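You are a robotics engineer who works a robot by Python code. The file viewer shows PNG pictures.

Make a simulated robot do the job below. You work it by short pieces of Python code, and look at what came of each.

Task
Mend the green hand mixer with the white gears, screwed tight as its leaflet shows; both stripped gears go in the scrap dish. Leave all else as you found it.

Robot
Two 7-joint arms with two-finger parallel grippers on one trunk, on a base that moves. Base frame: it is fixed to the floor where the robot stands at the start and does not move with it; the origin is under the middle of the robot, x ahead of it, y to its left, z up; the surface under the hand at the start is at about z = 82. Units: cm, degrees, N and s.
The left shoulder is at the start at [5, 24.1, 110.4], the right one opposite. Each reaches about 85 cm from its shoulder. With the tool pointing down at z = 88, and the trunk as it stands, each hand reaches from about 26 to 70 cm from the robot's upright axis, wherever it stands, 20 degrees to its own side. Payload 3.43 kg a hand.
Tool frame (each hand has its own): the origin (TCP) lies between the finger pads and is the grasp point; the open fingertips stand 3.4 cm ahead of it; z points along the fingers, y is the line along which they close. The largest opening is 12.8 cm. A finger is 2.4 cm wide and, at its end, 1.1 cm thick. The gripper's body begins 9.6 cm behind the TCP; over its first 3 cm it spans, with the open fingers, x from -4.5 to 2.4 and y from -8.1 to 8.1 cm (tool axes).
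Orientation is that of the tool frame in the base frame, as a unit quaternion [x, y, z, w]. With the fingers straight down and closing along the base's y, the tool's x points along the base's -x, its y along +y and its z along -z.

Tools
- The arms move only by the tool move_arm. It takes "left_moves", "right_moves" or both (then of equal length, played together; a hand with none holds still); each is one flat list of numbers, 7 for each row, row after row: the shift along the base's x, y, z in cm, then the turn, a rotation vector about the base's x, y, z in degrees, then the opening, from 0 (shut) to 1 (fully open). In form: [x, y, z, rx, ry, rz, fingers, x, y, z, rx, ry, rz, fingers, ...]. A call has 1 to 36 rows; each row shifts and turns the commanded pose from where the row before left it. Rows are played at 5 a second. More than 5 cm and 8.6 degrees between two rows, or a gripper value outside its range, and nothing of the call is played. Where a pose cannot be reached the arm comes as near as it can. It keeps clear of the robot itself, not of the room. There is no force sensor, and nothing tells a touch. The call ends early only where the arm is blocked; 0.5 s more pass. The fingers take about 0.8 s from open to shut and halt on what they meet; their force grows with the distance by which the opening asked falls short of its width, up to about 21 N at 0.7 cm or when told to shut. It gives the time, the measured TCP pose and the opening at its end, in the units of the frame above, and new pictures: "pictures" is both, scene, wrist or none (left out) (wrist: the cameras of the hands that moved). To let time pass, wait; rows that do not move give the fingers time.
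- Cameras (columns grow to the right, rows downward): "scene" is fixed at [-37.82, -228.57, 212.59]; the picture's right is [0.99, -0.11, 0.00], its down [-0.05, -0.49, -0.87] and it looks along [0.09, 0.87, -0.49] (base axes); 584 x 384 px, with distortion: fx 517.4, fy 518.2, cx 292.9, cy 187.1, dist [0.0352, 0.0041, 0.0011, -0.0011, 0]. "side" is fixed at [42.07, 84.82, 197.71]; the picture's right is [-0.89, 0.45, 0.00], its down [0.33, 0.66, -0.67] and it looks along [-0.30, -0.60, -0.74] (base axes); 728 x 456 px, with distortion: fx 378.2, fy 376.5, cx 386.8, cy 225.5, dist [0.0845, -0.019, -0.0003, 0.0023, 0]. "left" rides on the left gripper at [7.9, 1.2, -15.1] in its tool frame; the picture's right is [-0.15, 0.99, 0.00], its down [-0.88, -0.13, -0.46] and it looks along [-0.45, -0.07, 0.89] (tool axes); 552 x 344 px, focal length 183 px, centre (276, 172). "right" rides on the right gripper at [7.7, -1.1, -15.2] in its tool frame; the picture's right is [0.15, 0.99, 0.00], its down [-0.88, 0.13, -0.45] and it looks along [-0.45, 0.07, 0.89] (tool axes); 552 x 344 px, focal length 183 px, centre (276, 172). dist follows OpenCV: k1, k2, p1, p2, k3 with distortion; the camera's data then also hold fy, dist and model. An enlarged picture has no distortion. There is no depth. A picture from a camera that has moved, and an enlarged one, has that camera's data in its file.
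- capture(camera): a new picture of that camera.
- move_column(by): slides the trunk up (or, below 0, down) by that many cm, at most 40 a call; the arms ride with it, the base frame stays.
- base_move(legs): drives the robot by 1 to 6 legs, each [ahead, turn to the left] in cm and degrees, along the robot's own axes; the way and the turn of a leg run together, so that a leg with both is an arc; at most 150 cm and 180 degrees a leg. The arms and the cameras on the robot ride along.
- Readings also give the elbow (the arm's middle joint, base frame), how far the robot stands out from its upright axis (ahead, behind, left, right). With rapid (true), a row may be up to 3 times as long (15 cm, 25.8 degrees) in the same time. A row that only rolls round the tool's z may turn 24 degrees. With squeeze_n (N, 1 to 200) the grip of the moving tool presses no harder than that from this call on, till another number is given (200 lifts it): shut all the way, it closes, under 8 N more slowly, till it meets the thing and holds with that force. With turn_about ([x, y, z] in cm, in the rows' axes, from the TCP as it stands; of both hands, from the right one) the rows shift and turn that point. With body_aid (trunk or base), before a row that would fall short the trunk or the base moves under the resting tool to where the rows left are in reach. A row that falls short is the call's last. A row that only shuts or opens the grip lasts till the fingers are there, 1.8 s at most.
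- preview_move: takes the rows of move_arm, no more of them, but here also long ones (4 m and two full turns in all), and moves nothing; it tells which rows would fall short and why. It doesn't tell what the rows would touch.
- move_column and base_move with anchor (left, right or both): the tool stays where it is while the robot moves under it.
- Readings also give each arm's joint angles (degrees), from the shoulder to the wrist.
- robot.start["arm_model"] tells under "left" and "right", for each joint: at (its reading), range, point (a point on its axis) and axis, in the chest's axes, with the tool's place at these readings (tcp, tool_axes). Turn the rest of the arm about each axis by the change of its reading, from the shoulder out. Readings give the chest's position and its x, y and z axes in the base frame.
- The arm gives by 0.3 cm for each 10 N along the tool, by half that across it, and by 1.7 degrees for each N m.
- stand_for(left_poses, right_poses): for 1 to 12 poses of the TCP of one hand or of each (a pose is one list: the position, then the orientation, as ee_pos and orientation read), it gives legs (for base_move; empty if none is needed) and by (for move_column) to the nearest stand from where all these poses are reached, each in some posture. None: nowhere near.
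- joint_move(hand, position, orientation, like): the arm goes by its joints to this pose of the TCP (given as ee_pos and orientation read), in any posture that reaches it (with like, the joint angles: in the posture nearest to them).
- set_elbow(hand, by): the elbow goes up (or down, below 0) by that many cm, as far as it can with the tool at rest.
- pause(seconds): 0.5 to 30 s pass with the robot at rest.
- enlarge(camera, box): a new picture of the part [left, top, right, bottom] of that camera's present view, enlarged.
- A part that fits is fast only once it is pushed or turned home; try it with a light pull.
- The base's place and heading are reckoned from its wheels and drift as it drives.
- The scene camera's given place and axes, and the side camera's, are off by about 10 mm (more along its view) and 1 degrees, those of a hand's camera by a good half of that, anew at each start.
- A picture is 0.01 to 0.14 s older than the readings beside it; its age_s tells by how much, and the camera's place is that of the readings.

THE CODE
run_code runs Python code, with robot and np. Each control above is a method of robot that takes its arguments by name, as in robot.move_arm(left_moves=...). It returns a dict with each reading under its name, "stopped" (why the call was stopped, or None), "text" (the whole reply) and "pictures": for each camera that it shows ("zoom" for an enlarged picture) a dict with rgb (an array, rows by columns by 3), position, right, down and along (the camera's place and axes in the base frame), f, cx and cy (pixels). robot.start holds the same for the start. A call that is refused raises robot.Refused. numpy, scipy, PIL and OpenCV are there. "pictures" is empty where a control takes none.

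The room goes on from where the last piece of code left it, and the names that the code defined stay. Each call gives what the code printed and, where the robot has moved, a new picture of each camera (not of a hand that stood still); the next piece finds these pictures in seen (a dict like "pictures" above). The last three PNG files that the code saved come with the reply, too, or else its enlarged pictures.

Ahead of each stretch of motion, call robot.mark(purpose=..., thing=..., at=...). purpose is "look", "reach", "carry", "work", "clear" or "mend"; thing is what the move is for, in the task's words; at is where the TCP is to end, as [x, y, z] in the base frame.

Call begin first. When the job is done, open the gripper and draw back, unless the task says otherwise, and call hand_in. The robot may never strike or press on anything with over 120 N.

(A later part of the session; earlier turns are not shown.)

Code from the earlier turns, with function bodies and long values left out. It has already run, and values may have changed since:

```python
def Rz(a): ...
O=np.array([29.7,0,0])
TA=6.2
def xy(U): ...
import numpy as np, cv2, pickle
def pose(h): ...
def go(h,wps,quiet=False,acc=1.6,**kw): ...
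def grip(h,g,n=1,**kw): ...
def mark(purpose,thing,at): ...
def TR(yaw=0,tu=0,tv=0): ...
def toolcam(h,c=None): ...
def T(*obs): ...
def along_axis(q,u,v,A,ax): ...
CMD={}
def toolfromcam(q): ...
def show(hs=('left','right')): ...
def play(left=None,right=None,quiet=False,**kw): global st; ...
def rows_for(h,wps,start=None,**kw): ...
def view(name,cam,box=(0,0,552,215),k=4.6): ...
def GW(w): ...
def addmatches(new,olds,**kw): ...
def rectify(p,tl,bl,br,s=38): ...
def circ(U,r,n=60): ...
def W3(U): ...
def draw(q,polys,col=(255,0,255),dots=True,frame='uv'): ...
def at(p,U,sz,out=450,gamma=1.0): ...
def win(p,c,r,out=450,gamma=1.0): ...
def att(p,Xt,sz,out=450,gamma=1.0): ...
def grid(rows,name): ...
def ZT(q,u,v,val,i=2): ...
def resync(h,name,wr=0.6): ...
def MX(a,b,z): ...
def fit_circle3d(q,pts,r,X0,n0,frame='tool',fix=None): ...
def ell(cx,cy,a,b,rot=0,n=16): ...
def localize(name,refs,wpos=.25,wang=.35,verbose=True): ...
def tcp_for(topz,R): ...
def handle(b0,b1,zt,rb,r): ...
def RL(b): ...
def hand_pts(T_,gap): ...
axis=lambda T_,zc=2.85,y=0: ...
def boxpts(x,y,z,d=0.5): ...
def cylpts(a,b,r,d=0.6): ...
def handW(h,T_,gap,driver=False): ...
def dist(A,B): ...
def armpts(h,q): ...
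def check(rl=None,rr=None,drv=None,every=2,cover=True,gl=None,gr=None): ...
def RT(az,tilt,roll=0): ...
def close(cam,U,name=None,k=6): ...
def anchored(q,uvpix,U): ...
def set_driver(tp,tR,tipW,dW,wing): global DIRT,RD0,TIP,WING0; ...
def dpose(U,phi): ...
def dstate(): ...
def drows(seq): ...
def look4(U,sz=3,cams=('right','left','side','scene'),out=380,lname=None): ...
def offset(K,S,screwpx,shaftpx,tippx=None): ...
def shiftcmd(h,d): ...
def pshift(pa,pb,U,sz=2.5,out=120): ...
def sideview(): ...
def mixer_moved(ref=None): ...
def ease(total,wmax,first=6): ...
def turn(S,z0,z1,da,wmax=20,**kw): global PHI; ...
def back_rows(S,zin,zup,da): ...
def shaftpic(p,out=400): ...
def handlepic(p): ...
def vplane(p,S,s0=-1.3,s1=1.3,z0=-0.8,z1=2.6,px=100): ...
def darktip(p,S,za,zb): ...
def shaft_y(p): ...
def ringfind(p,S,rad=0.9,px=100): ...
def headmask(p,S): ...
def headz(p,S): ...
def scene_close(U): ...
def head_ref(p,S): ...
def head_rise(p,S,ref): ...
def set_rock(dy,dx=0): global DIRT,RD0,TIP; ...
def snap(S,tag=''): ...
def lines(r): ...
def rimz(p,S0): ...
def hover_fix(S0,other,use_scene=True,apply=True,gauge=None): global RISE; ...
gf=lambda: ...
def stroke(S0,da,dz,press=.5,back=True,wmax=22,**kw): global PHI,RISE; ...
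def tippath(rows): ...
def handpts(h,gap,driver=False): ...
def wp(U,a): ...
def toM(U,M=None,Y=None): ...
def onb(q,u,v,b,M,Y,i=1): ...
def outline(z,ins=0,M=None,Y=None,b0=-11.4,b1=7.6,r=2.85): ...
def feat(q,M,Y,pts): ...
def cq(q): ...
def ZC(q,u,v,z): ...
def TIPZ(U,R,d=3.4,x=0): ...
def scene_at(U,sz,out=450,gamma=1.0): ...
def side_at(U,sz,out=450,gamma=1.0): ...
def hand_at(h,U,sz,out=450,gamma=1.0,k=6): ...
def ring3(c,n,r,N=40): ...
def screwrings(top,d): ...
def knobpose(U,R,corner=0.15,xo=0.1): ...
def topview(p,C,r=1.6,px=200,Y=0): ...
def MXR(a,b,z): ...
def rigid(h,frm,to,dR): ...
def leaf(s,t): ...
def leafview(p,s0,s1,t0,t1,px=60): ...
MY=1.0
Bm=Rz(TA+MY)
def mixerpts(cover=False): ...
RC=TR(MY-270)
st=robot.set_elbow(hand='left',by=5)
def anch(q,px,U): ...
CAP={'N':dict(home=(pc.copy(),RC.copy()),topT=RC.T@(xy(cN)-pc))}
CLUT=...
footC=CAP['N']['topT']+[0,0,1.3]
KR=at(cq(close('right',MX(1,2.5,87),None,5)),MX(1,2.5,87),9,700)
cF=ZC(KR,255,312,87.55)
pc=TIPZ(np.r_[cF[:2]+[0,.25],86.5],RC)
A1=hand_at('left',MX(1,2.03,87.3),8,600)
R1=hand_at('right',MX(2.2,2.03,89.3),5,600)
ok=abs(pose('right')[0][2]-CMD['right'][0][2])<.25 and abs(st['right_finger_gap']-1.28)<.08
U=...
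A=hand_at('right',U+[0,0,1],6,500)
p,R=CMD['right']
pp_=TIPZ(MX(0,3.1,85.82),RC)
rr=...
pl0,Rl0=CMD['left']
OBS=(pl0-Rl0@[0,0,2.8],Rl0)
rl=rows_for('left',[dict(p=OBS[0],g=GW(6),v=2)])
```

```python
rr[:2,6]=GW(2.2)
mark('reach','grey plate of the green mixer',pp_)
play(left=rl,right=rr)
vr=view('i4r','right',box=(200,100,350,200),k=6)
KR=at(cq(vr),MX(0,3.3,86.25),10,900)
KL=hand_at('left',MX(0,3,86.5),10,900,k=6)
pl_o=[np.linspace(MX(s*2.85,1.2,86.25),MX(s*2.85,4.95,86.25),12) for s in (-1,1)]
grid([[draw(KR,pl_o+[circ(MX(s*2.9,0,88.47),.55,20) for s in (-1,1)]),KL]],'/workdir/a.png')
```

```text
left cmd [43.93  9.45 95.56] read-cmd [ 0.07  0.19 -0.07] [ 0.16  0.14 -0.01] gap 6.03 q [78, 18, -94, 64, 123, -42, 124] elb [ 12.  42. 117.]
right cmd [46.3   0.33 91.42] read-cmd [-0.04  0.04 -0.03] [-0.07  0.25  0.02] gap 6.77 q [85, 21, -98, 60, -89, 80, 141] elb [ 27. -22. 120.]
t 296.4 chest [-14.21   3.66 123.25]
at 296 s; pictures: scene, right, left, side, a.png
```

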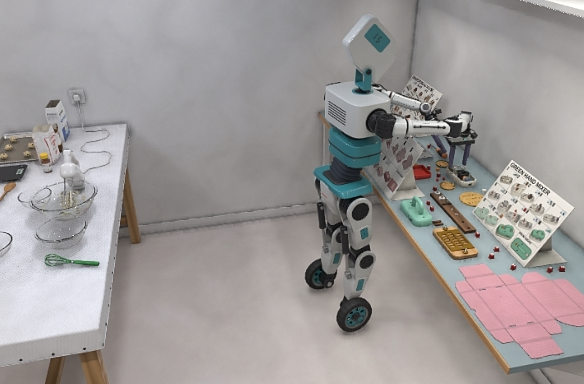

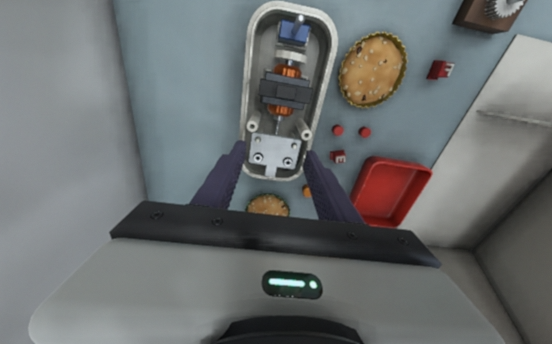

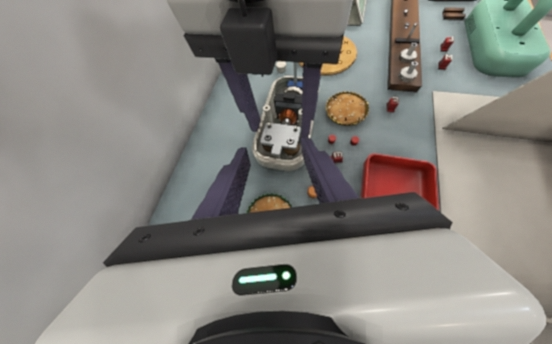

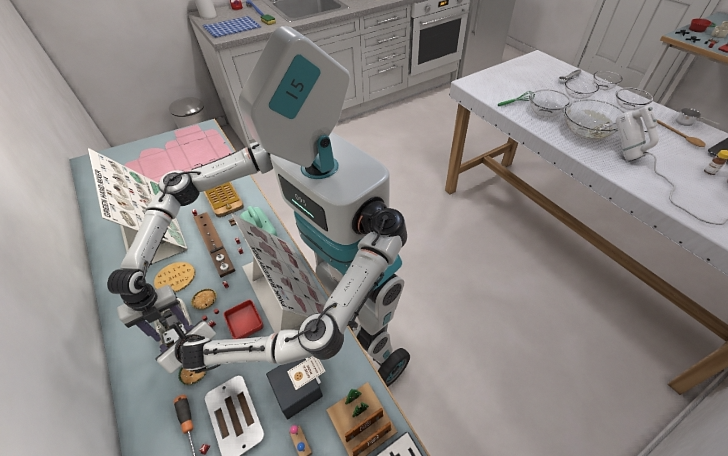

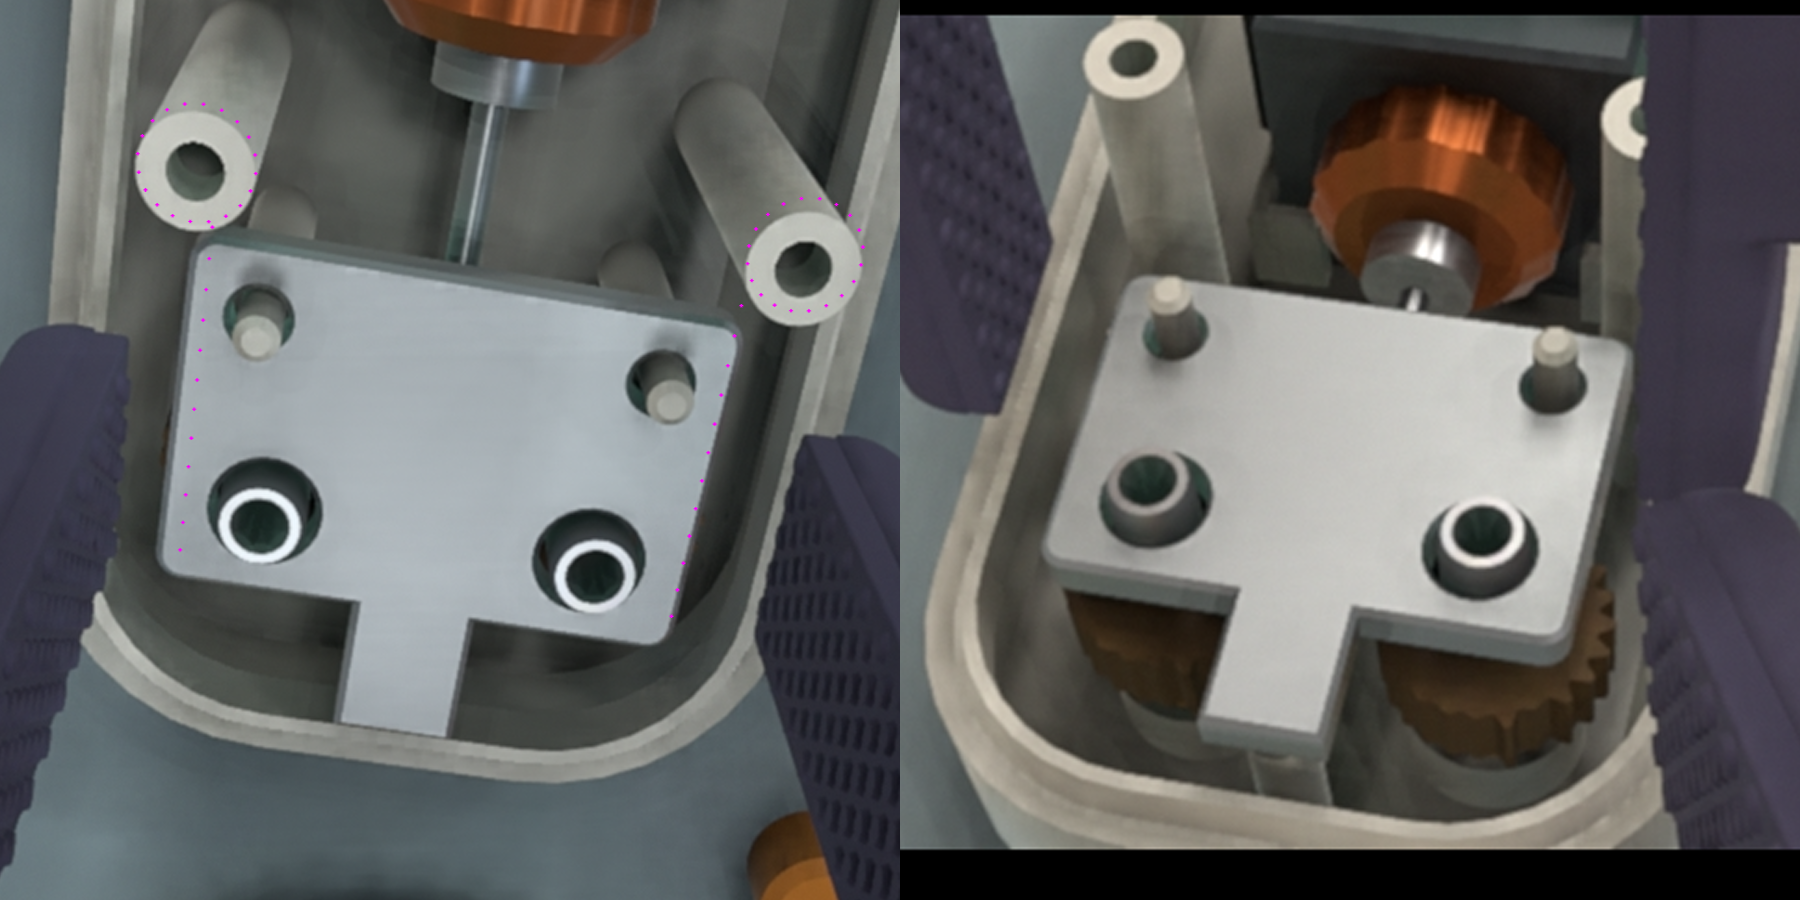

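```python
KRr=at(vr,MX(0,3.3,86.25),10,900); KRr.update(rgb=KR['rgb'],cx=KR['cx'],cy=KR['cy'],f=KR['f']/toolcam('right')[2])
obs={'phF':((258,318),(275,330)),'phN':((661,384),(653,385)),'bhF':((265,510),(256,498)),'bhN':((589,559),(580,548)),'pinF':((257,340),(269,293)),'pinN':((671,405),(654,345)),'shF':((259,526),(247,484)),'shN':((594,576),(582,532)),'postF':((195,171),(233,58)),'tabN':((446,737),(418,733))}
KLa=anch(KL,(233,58),ZC(KR,195,171,88.47))
PL={}
for k_,(a_,b_) in obs.items():
    PL[k_],e_=T((KR,*a_),(KLa,*b_)); print(k_,toM(PL[k_]),e_)
pn=ZC(KR,803,268,88.47); pf=ZC(KR,195,171,88.47); print(toM(pn),toM(pf),np.linalg.norm(pn-pf),np.degrees(np.arctan2(*(pf-pn)[[1,0]])))
ed=[toM(ZC(KR,*px_,86.22)) for px_ in ((189,262),(158,552),(740,345),(676,625))]; print(ed)
```

```text
phF [ 2.26  2.06 86.39] [0.004, 0.004]
phN [-2.13  2.16 86.38] [0.015, 0.015]
bhF [ 1.94  4.27 86.37] [0.006, 0.006]
bhN [-1.74  4.33 86.37] [0.012, 0.012]
pinF [ 2.22  2.07 87.09] [0.001, 0.001]
pinN [-2.16  2.14 87.1 ] [0.022, 0.022]
shF [ 1.98  4.32 86.72] [0.006, 0.006]
shN [-1.78  4.36 86.75] [0.009, 0.009]
postF [ 2.91  0.07 88.47] [0.0, 0.0]
tabN [-0.49  6.84 86.4 ] [0.001, 0.001]
[-2.91  0.12 88.47] [ 2.91  0.07 88.47] 5.818378565571478 0.4906083654684646
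[array([ 3.06,  1.62, 86.22]), array([ 3.1 ,  5.03, 86.22]), array([-2.94,  1.64, 86.22]), array([-2.93,  5.07, 86.22])]
at 296 s; pictures: none, as the robot has not moved
```

```python
RCp=TR(MY-0.4-270); pp_=TIPZ(MX(0.07,3.5,85.93),RCp)
go('right',[dict(p=pp_,R=RCp,v=1.2)],quiet=True)
grip('right',0,squeeze_n=14)
PLATE=dict(home=(pp_.copy(),RCp.copy()),holesT={k_:RCp.T@(xy(PL[k_])-pp_) for k_ in ('phF','phN','bhF','bhN')})
A0=hand_at('left',MX(0,3,86.5),10,600); R0=hand_at('right',MX(0,3.3,86.3),10,600,k=4.5)
mark('work','grey plate, lifted off its pins',pp_+[0,0,2])
go('right',[dict(p=pp_+[0,0,1.9],v=.45)],quiet=True); show(('right',))
A1=hand_at('left',MX(0,3,86.5),10,600); R1=hand_at('right',MX(0,3.3,88.2),10,600,k=4.5)
grid([[A0,R0],[A1,R1]],'/workdir/a.png'); grid([[scene_at(MX(0,3,87),11,700)]],'/workdir/b.png')
```

```text
right cmd [46.36  0.73 89.33] read-cmd [ 0.19 -0.04 -0.01] [-0.07  0.25  0.01] gap 5.94 q [83, 20, -98, 58, -90, 78, 140] elb [ 26. -20. 119.]
t 298.4 chest [-14.2    3.71 123.23] 
right cmd [46.36  0.73 91.23] read-cmd [ 0.13  0.1  -0.01] [0.02 0.32 0.01] gap 5.94 q [85, 20, -98, 59, -89, 80, 141] elb [ 27. -21. 120.]
t 299.7 chest [-14.2    3.71 123.23]
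at 300 s; pictures: scene, right, side, a.png, b.png
```

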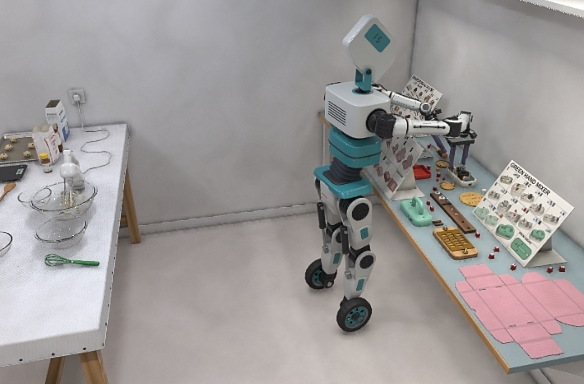

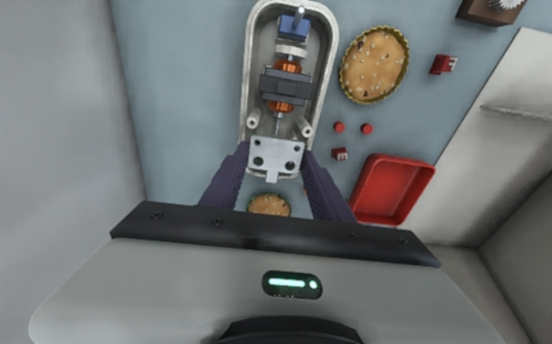

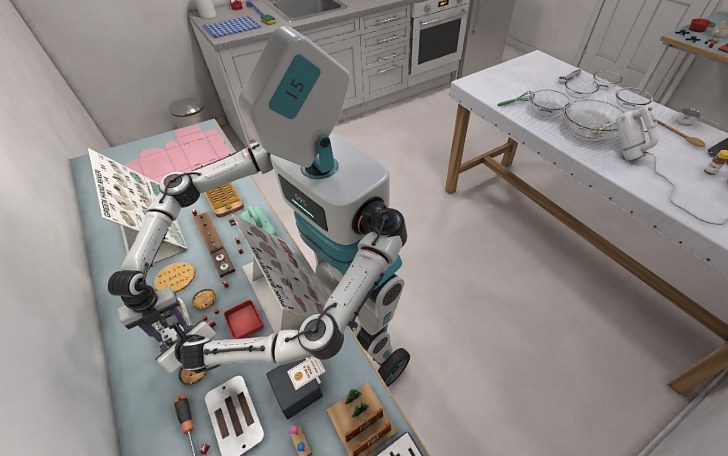

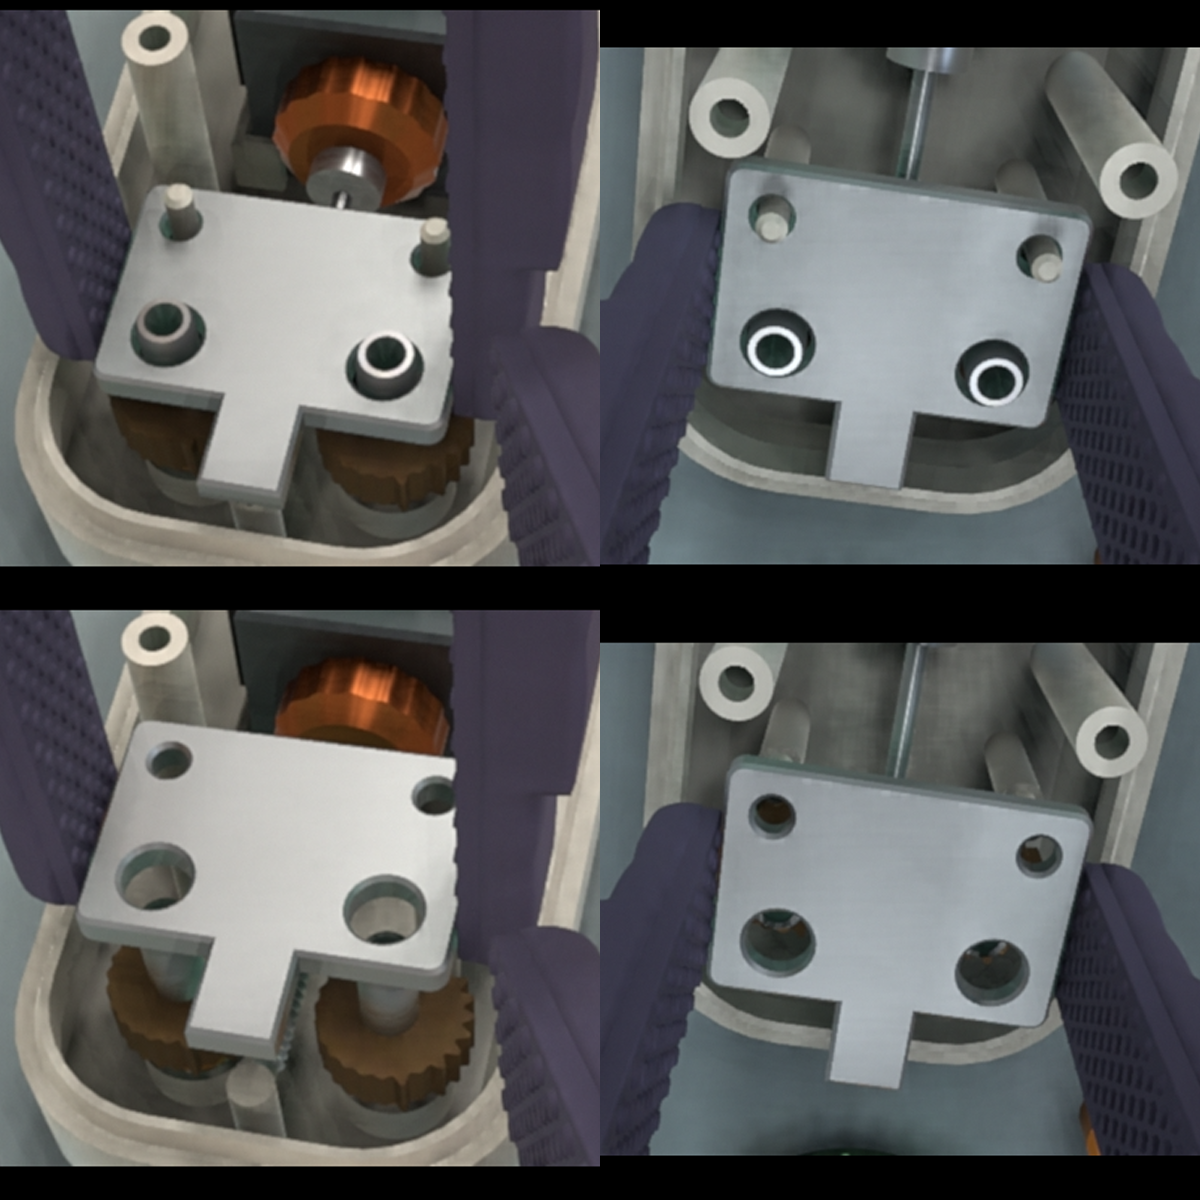

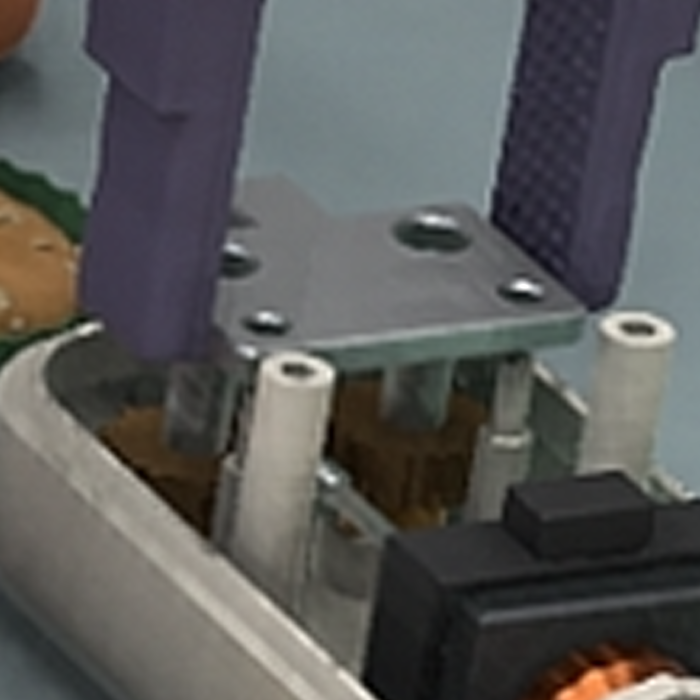

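```python
p,R=CMD['right']; RP2=TR(-246); U=np.array([26.8,-4.9,81.7]); pk=TIPZ(U+[0,0,.05],RP2)
rr=rows_for('right',[dict(p=p+[0,0,2.4],b=1.0,v=2),dict(p=xy([36,-3.2,93.2]),b=3),dict(p=np.r_[pk[:2],90.5],R=RP2,b=2),dict(p=pk+[0,0,.7],v=3,b=.2),dict(p=pk-[0,0,.0],v=.4)])
q=check(rr=rr,every=1,cover=False,gr=5.94)
PLT=boxpts((-3.6,2.1),(-3,3),(3.0,3.5),.4); PLT=PLT[(PLT[:,0]>-1.8)|(abs(PLT[:,1])<.75)]
CL2=np.vstack([CLUT[~((CLUT[:,0]<33)&(CLUT[:,1]>-1)&(CLUT[:,1]<11))],boxpts((23,32.3),(0.2,11.5),(81.7,85),.4),boxpts((1,21),(-16.5,25),(81.7,82),.6),cylpts((33.9,-2.9,81.7),(33.9,-2.9,83),.65,.3)])
H_=handW('right',(pk,RP2),7.0); Pw=(PLT@RP2.T+pk-O)@Rz(TA); print(dist(CL2,H_),dist(CL2,Pw))
```

```text
0 L [44.  9. 96.] R [46.  1. 92.] L-R 3.0 leaflets 9.0 8.8 mixer 7.3 1.8 q7 124 142
1 L [44.  9. 96.] R [45.  0. 94.] L-R 3.2 leaflets 9.0 9.5 mixer 7.3 2.2 q7 124 144
2 L [44.  9. 96.] R [42. -1. 93.] L-R 4.9 leaflets 9.0 10.6 mixer 7.3 2.0 q7 124 150
3 L [44.  9. 96.] R [39. -2. 93.] L-R 5.8 leaflets 9.0 11.6 mixer 7.3 1.4 q7 124 156
4 L [44.  9. 96.] R [35. -3. 93.] L-R 6.7 leaflets 9.0 12.2 mixer 7.3 3.7 q7 124 159
5 L [44.  9. 96.] R [32. -4. 92.] L-R 8.1 leaflets 9.0 9.3 mixer 7.3 6.3 q7 124 157
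6 L [44.  9. 96.] R [29. -4. 91.] L-R 9.5 leaflets 9.0 6.8 mixer 7.3 8.5 q7 124 155
7 L [44.  9. 96.] R [27. -5. 90.] L-R 10.8 leaflets 9.0 5.4 mixer 7.3 10.6 q7 124 153
8 L [44.  9. 96.] R [27. -5. 88.] L-R 10.7 leaflets 9.0 5.3 mixer 7.3 10.5 q7 124 152
9 L [44.  9. 96.] R [27. -5. 86.] L-R 10.7 leaflets 9.0 5.3 mixer 7.3 10.3 q7 124 152
10 L [44.  9. 96.] R [27. -5. 86.] L-R 10.7 leaflets 9.0 5.3 mixer 7.3 10.3 q7 124 152
11 L [44.  9. 96.] R [27. -5. 85.] L-R 10.7 leaflets 9.0 5.2 mixer 7.3 10.3 q7 124 152
1.1 1.7
at 300 s; pictures: none, as the robot has not moved
```

```python
mark('carry','grey plate to a free spot',pk)
play(right=rr)
PLATE['park']=(CMD['right'][0].copy(),CMD['right'][1].copy())
KL=hand_at('left',MX(0,3.5,85.5),9,800,k=6); KS_=side_at(MX(0,3.5,85.5),9,800); KC=scene_at(MX(0,3.5,85.5),9,800)
grid([[KL,KS_]],'/workdir/a.png'); grid([[KC,scene_at(U+[0,0,1],10,800)]],'/workdir/b.png')
```

```text
right cmd [26.8  -4.9  85.15] read-cmd [ 0.01 -0.17  0.24] [-0.   0.  -0.2] gap 5.94 q [82, 43, -107, 114, -105, 72, 152] elb [ 23. -33. 119.]
t 302.5 chest [-14.22   3.73 123.05]
at 303 s; pictures: scene, right, side, a.png, b.png
```

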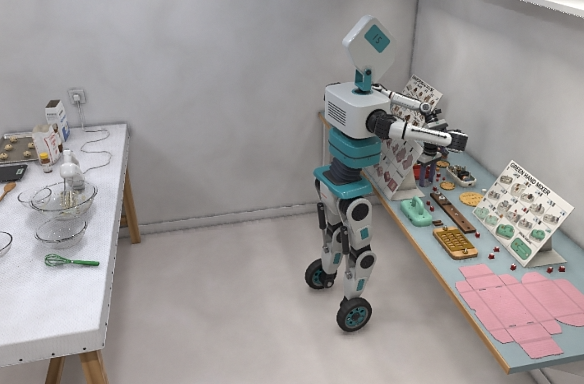

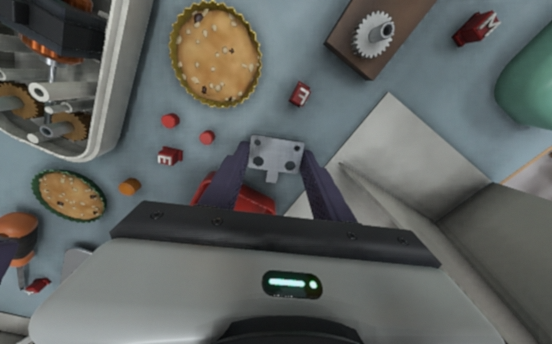

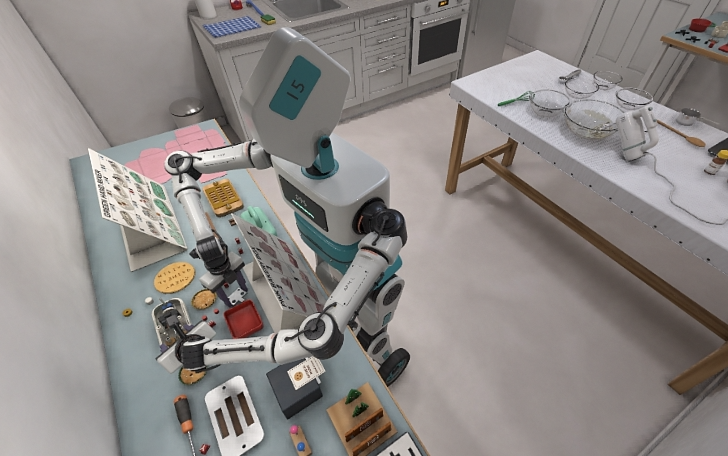

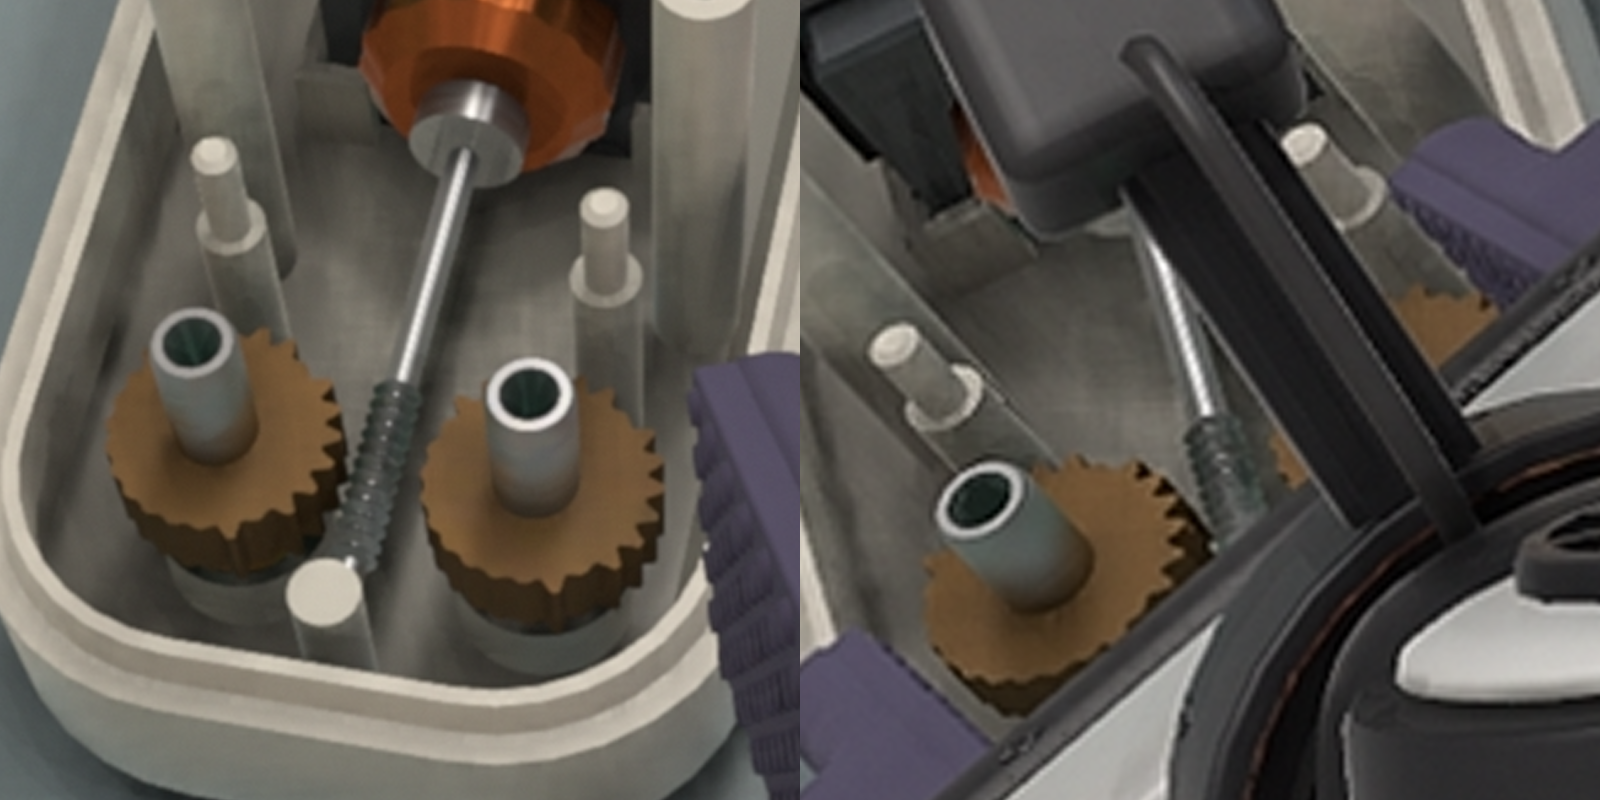

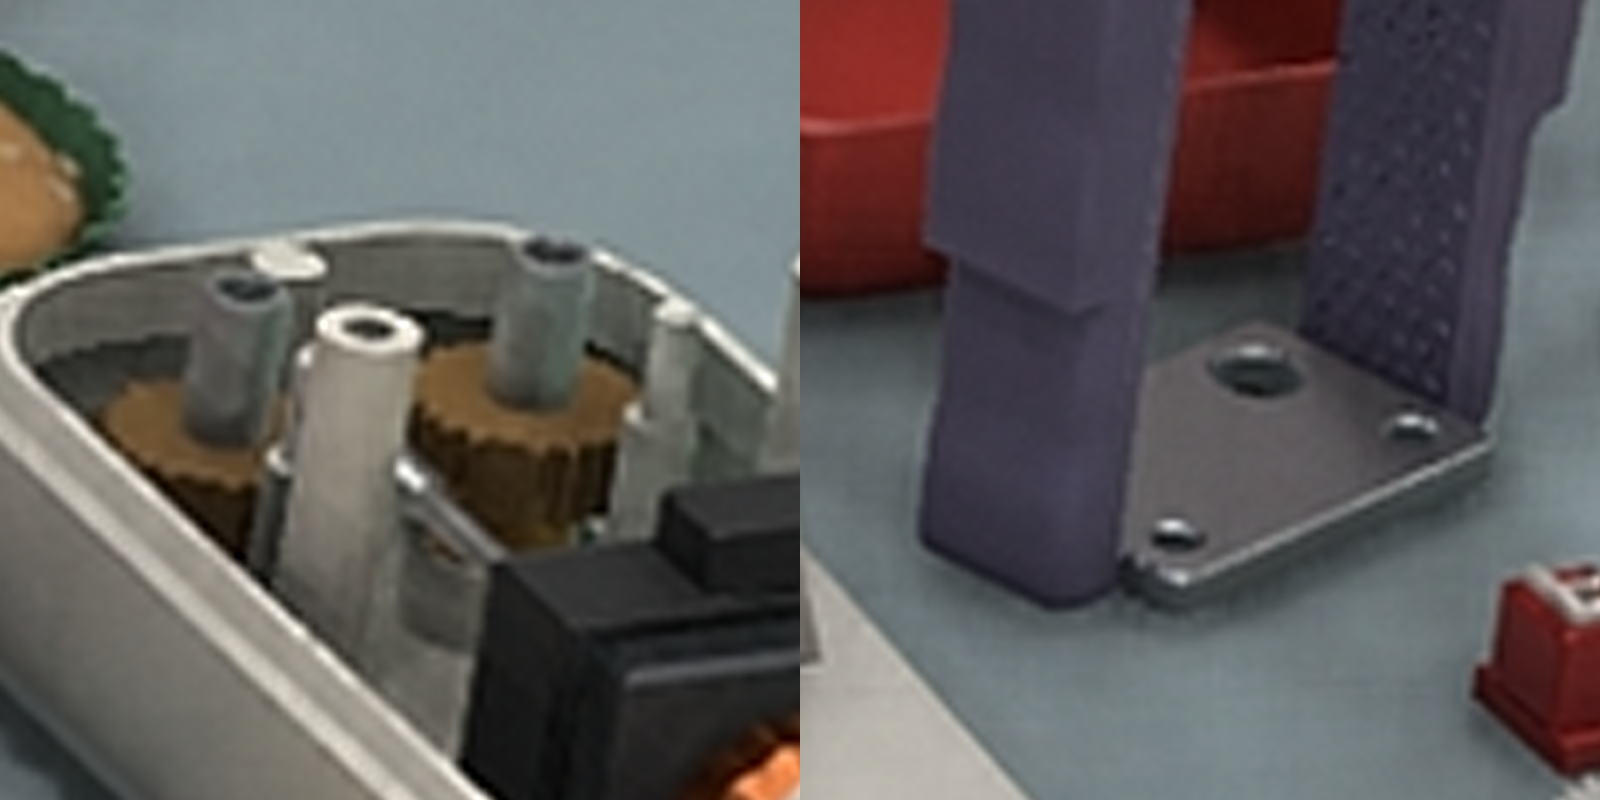

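```python
mark('clear','grey plate on the table',CMD['right'][0]+[0,0,4])
grip('right',GW(7.0),squeeze_n=200,quiet=True)
A=hand_at('right',U+[0,0,.5],10,600,k=4.5)
M0=np.array([46.35,-2.68,89.2]); MY=0.6; Bm=Rz(TA+MY); RC=TR(MY-270)
p,R=CMD['right']; pg=TIPZ(MX(-1.82,4.22,85.5),RC)
rr=rows_for('right',[dict(p=p+[0,0,4.5],b=2,v=3.5),dict(p=xy([36,-0.5,93.3]),b=3,g=GW(2.0)),dict(p=pg+[0,0,4.4],R=RC,b=1.5),dict(p=pg+[0,0,2.1],v=2)])
rr[:2,6]=GW(7.0); print(rr[:,6]*12.8); q=check(rr=rr,every=1,cover=False)
mark('reach','near stripped gear',pg)
play(right=rr)
vr=view('i5r','right',box=(200,100,350,200),k=6)
KR=at(cq(vr),MX(-1,3.8,85.5),9,800)
KL=hand_at('left',MX(0,3.8,85.5),9,800,k=6)
grid([[KR,KL],[A]],'/workdir/a.png')
```

```text
[7. 7. 2. 2. 2. 2. 2. 2. 2. 2.]
0 L [44.  9. 96.] R [27. -5. 86.] L-R 10.7 leaflets 9.1 5.3 mixer 7.3 9.8 q7 123 152
1 L [44.  9. 96.] R [27. -5. 89.] L-R 10.7 leaflets 9.1 5.4 mixer 7.3 10.1 q7 123 152
2 L [44.  9. 96.] R [29. -4. 91.] L-R 9.0 leaflets 9.1 6.8 mixer 7.3 10.5 q7 123 149
3 L [44.  9. 96.] R [32. -2. 92.] L-R 6.8 leaflets 9.1 9.3 mixer 7.3 7.7 q7 123 144
4 L [44.  9. 96.] R [36. -1. 93.] L-R 5.0 leaflets 9.1 11.6 mixer 7.3 5.3 q7 123 141
5 L [44.  9. 96.] R [38.  0. 93.] L-R 2.8 leaflets 9.1 11.0 mixer 7.3 3.3 q7 123 141
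6 L [44.  9. 96.] R [41.  1. 93.] L-R 2.8 leaflets 9.1 10.3 mixer 7.3 2.4 q7 123 144
7 L [44.  9. 96.] R [44.  1. 93.] L-R 2.4 leaflets 9.1 9.6 mixer 7.3 2.7 q7 123 146
8 L [44.  9. 96.] R [44.  2. 92.] L-R 2.2 leaflets 9.1 8.9 mixer 7.3 2.5 q7 123 146
9 L [44.  9. 96.] R [44.  2. 91.] L-R 2.2 leaflets 9.1 8.5 mixer 7.3 2.2 q7 123 146
right cmd [44.49  1.52 91.  ] read-cmd [ 0.03 -0.06 -0.04] [ 0.16 -0.01 -0.15] gap 1.99 q [85, 22, -98, 66, -90, 79, 146] elb [ 27. -22. 120.]
t 305.9 chest [-14.08   3.68 123.16]
at 306 s; pictures: scene, right, side, a.png
```

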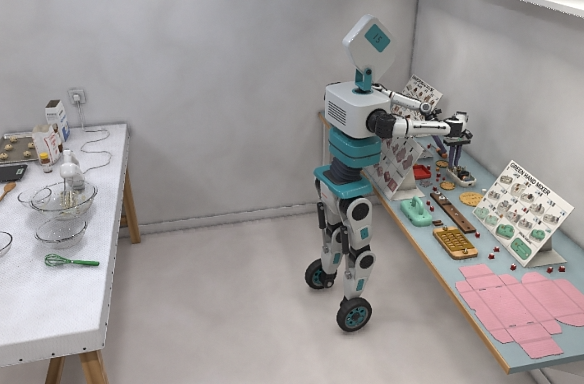

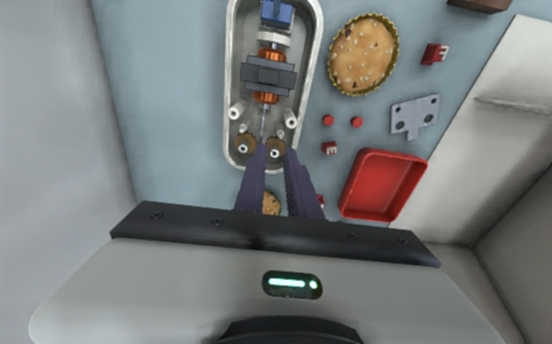

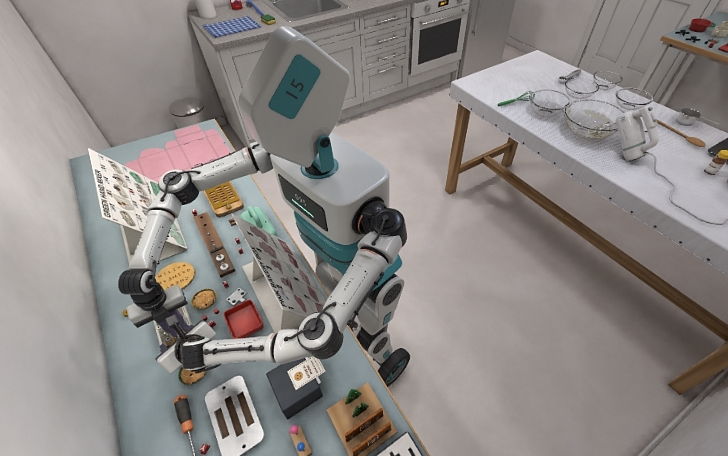

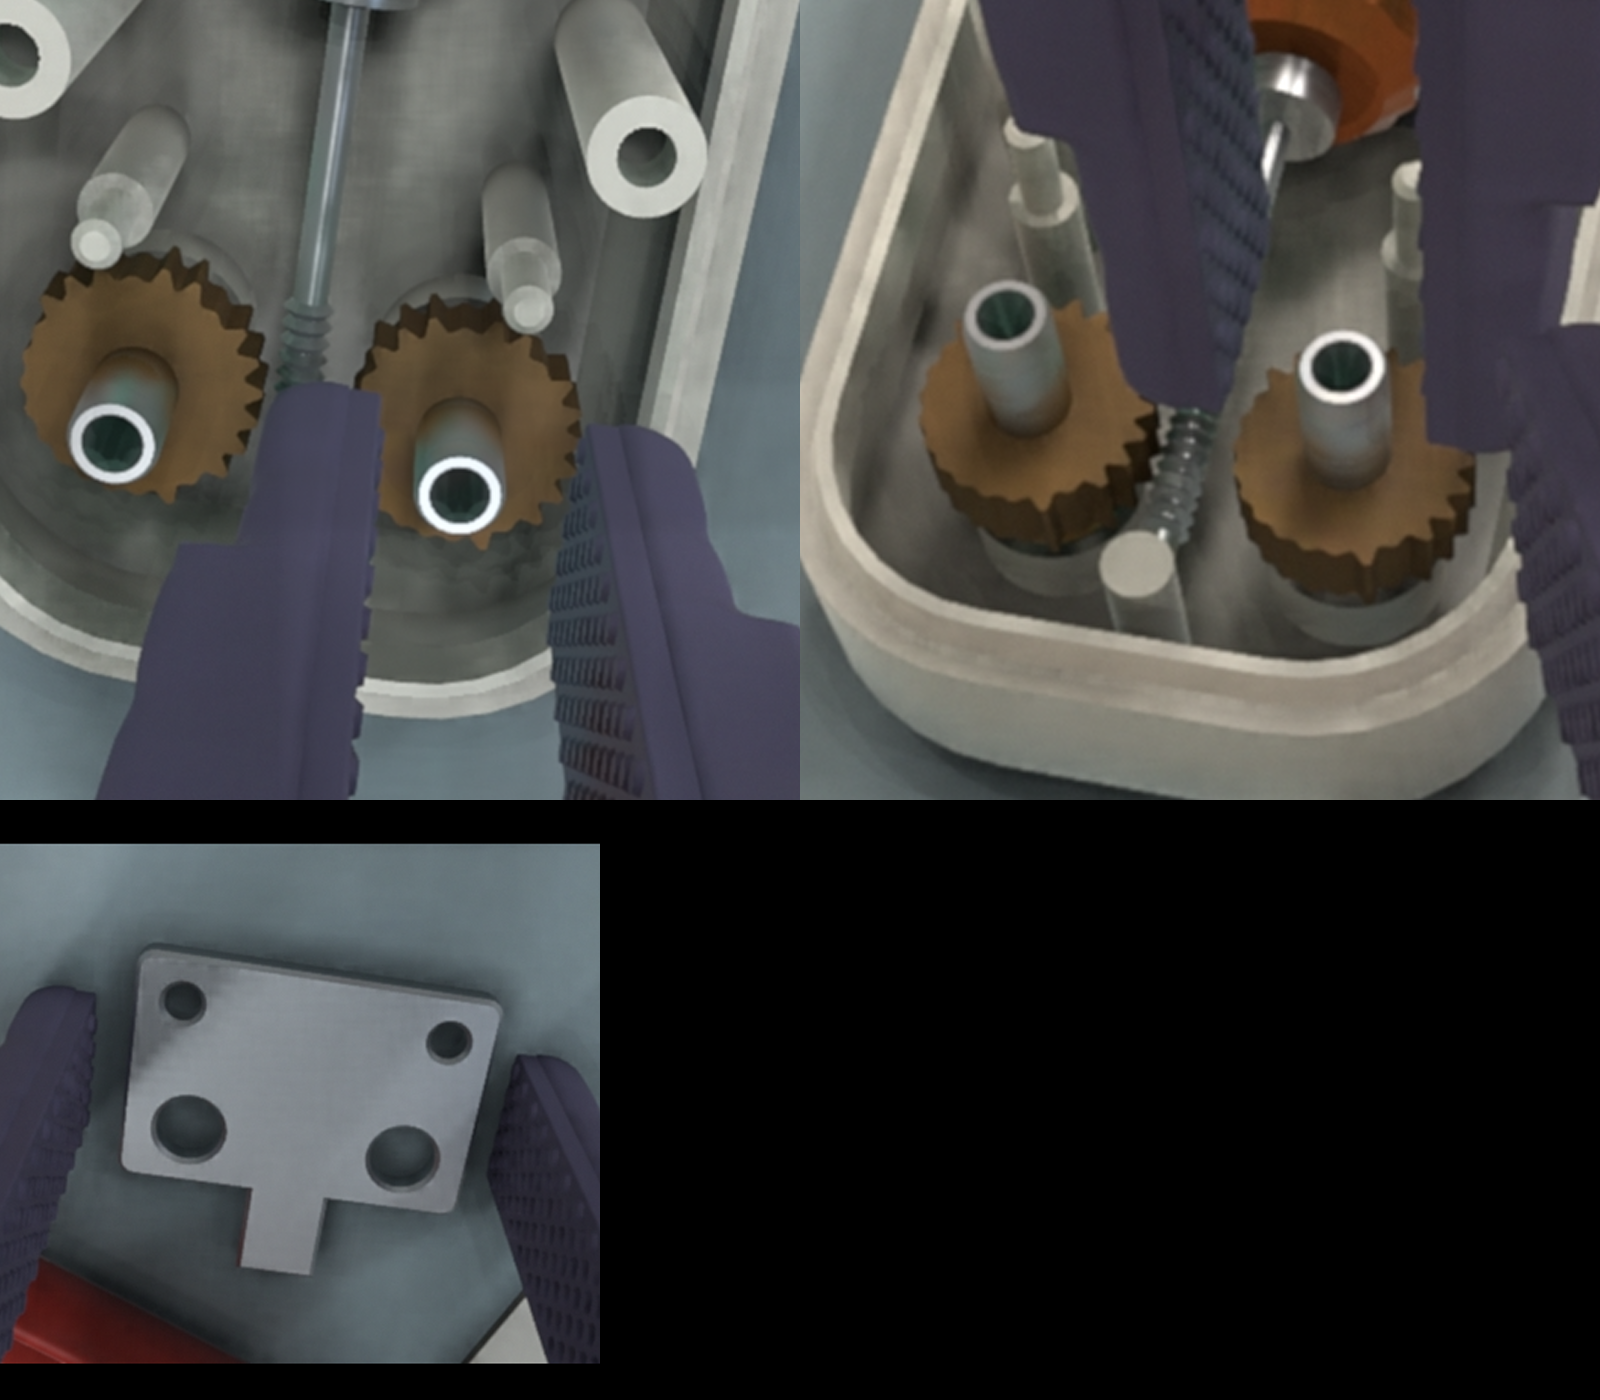

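```python
gN=ZC(KR,459,495,86.73); gF=ZC(KR,112,443,86.73); print(toM(gN),toM(gF),toM(ZC(KR,647,157,88.47)),toM(ZC(KR,529,308,87.1)),toM(ZC(KR,96,243,87.1)))
pg=TIPZ(np.r_[gN[:2],85.5],RC)
go('right',[dict(p=pg,v=1.2)],quiet=True)
grip('right',0,squeeze_n=12)
GEAR={'N':dict(home=(pg.copy(),RC.copy()))}
A0=hand_at('left',MX(-1,4.2,85.5),8,600); R0=hand_at('right',MX(-1.85,4.2,86),6,600)
mark('work','near stripped gear, drawn out of its bushing',pg+[0,0,3])
go('right',[dict(p=pg+[0,0,2.8],v=.5)],quiet=True); show(('right',))
A1=hand_at('left',MX(-1,4.2,85.5),8,600); R1=hand_at('right',MX(-1.85,4.2,88.8),6,600)
grid([[A0,R0],[A1,R1]],'/workdir/a.png'); grid([[scene_at(MX(-1,4,86.5),9,700)]],'/workdir/b.png')
```

```text
[-1.75  4.35 86.73] [ 2.01  4.31 86.73] [-2.84  0.12 88.47] [-2.12  2.08 87.1 ] [ 2.28  2.07 87.1 ]
right cmd [44.56  1.65 88.9 ] read-cmd [ 0.16 -0.02  0.04] [0.01 0.16 0.17] gap 0.91 q [83, 21, -99, 63, -91, 77, 145] elb [ 27. -21. 119.]
t 308.1 chest [-14.27   3.76 123.25] 
right cmd [44.56  1.65 91.7 ] read-cmd [-0.06 -0.12 -0.09] [0.08 0.08 0.01] gap 0.9 q [86, 22, -98, 66, -90, 80, 146] elb [ 26. -22. 121.]
t 309.6 chest [-14.27   3.76 123.26]
at 310 s; pictures: scene, right, side, a.png, b.png
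```

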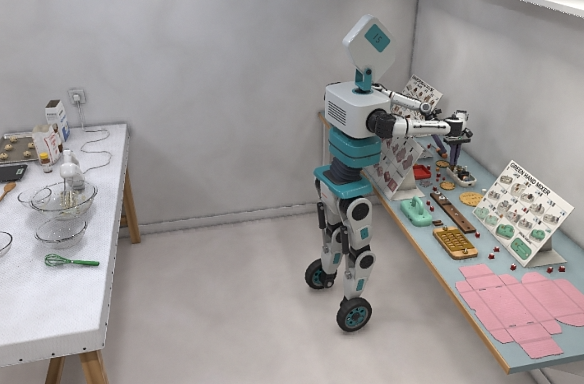

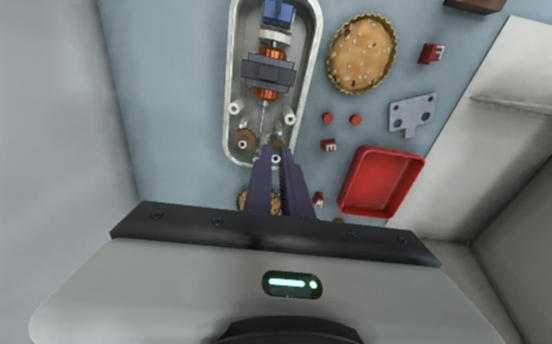

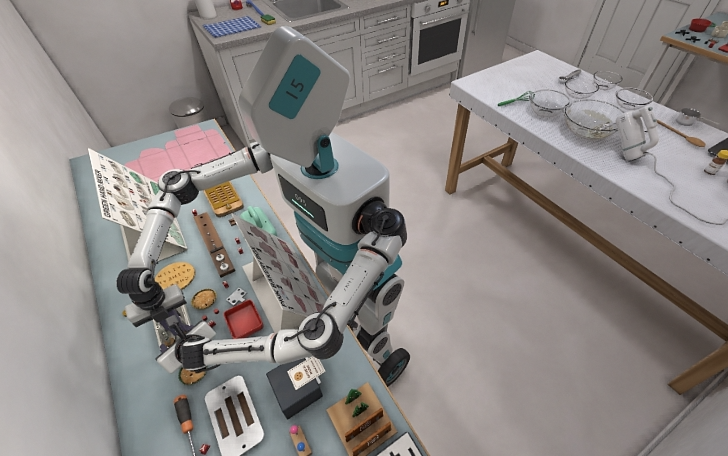

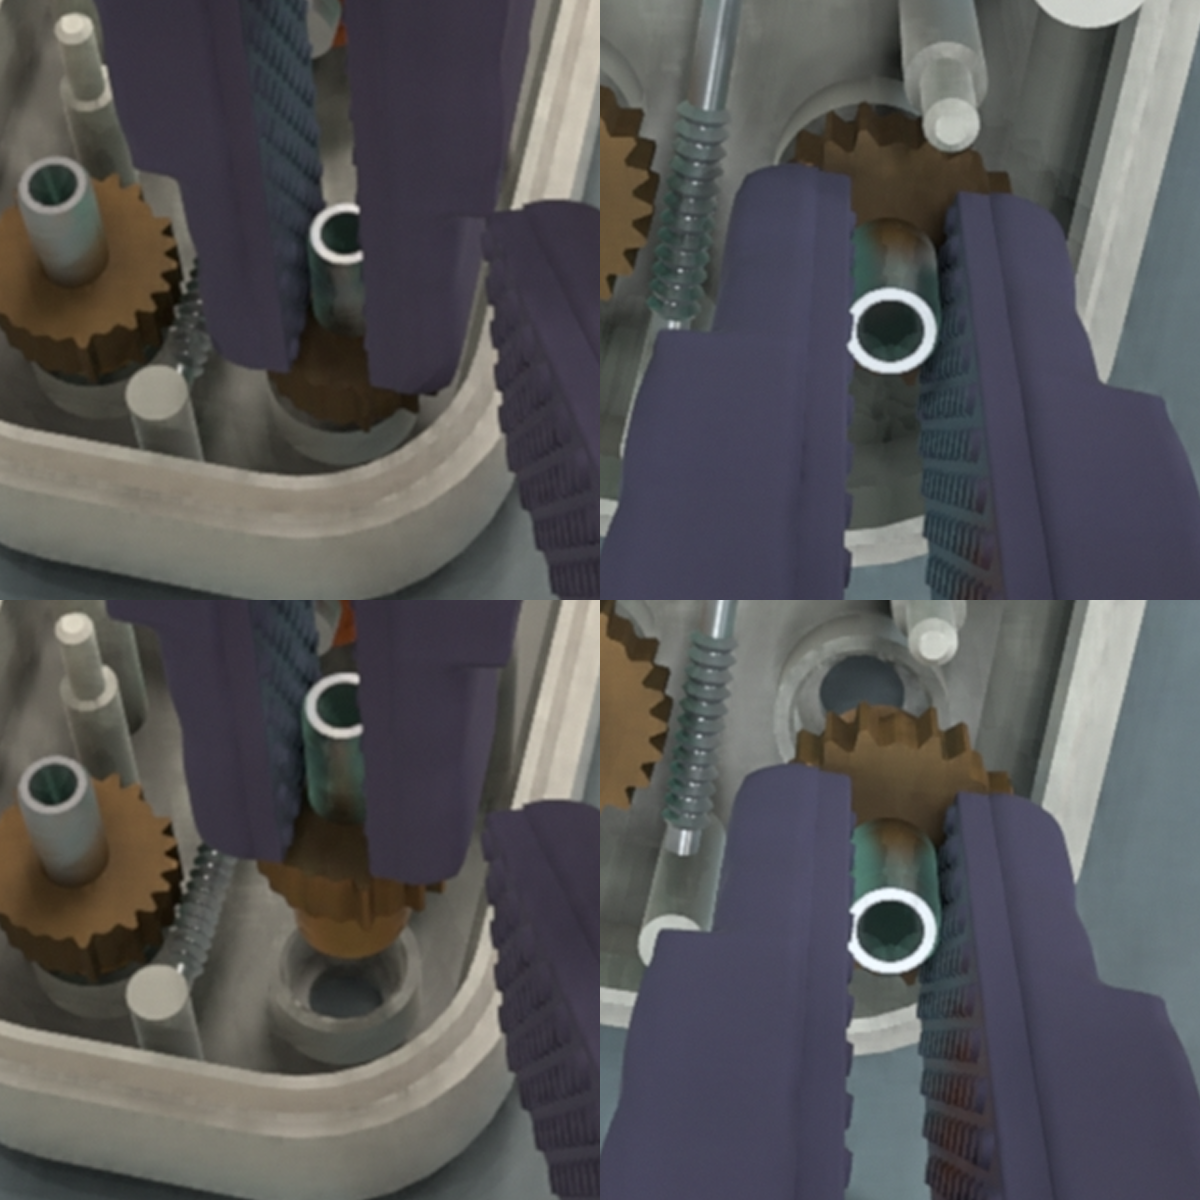

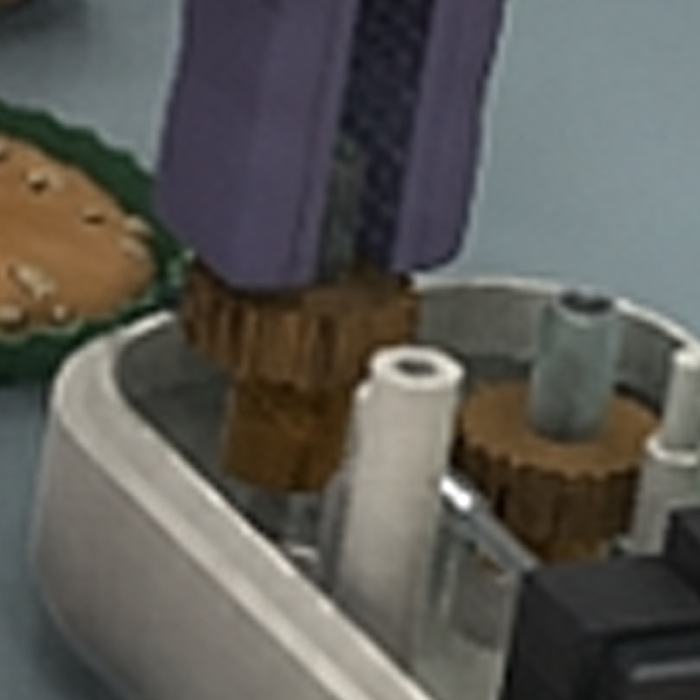

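```python
U=MX(-1.8,4.25,85.8)
B0=scene_at(U,6,600); L0_=hand_at('left',U,5,600,.8); S0_=side_at(U,7,600,.8)
st=robot.pause(seconds=1.0)
B1=scene_at(U,6,600); L1_=hand_at('left',U,5,600,.8)
grid([[B0,L0_,S0_],[B1,L1_,side_at(np.array([26.3,-21,84.5]),8,600)]],'/workdir/a.png')
print(np.abs(L0_['rgb'].astype(float)-L1_['rgb']).mean())
```

```text
15.921069444444445
at 311 s; pictures: scene, side, a.png
```

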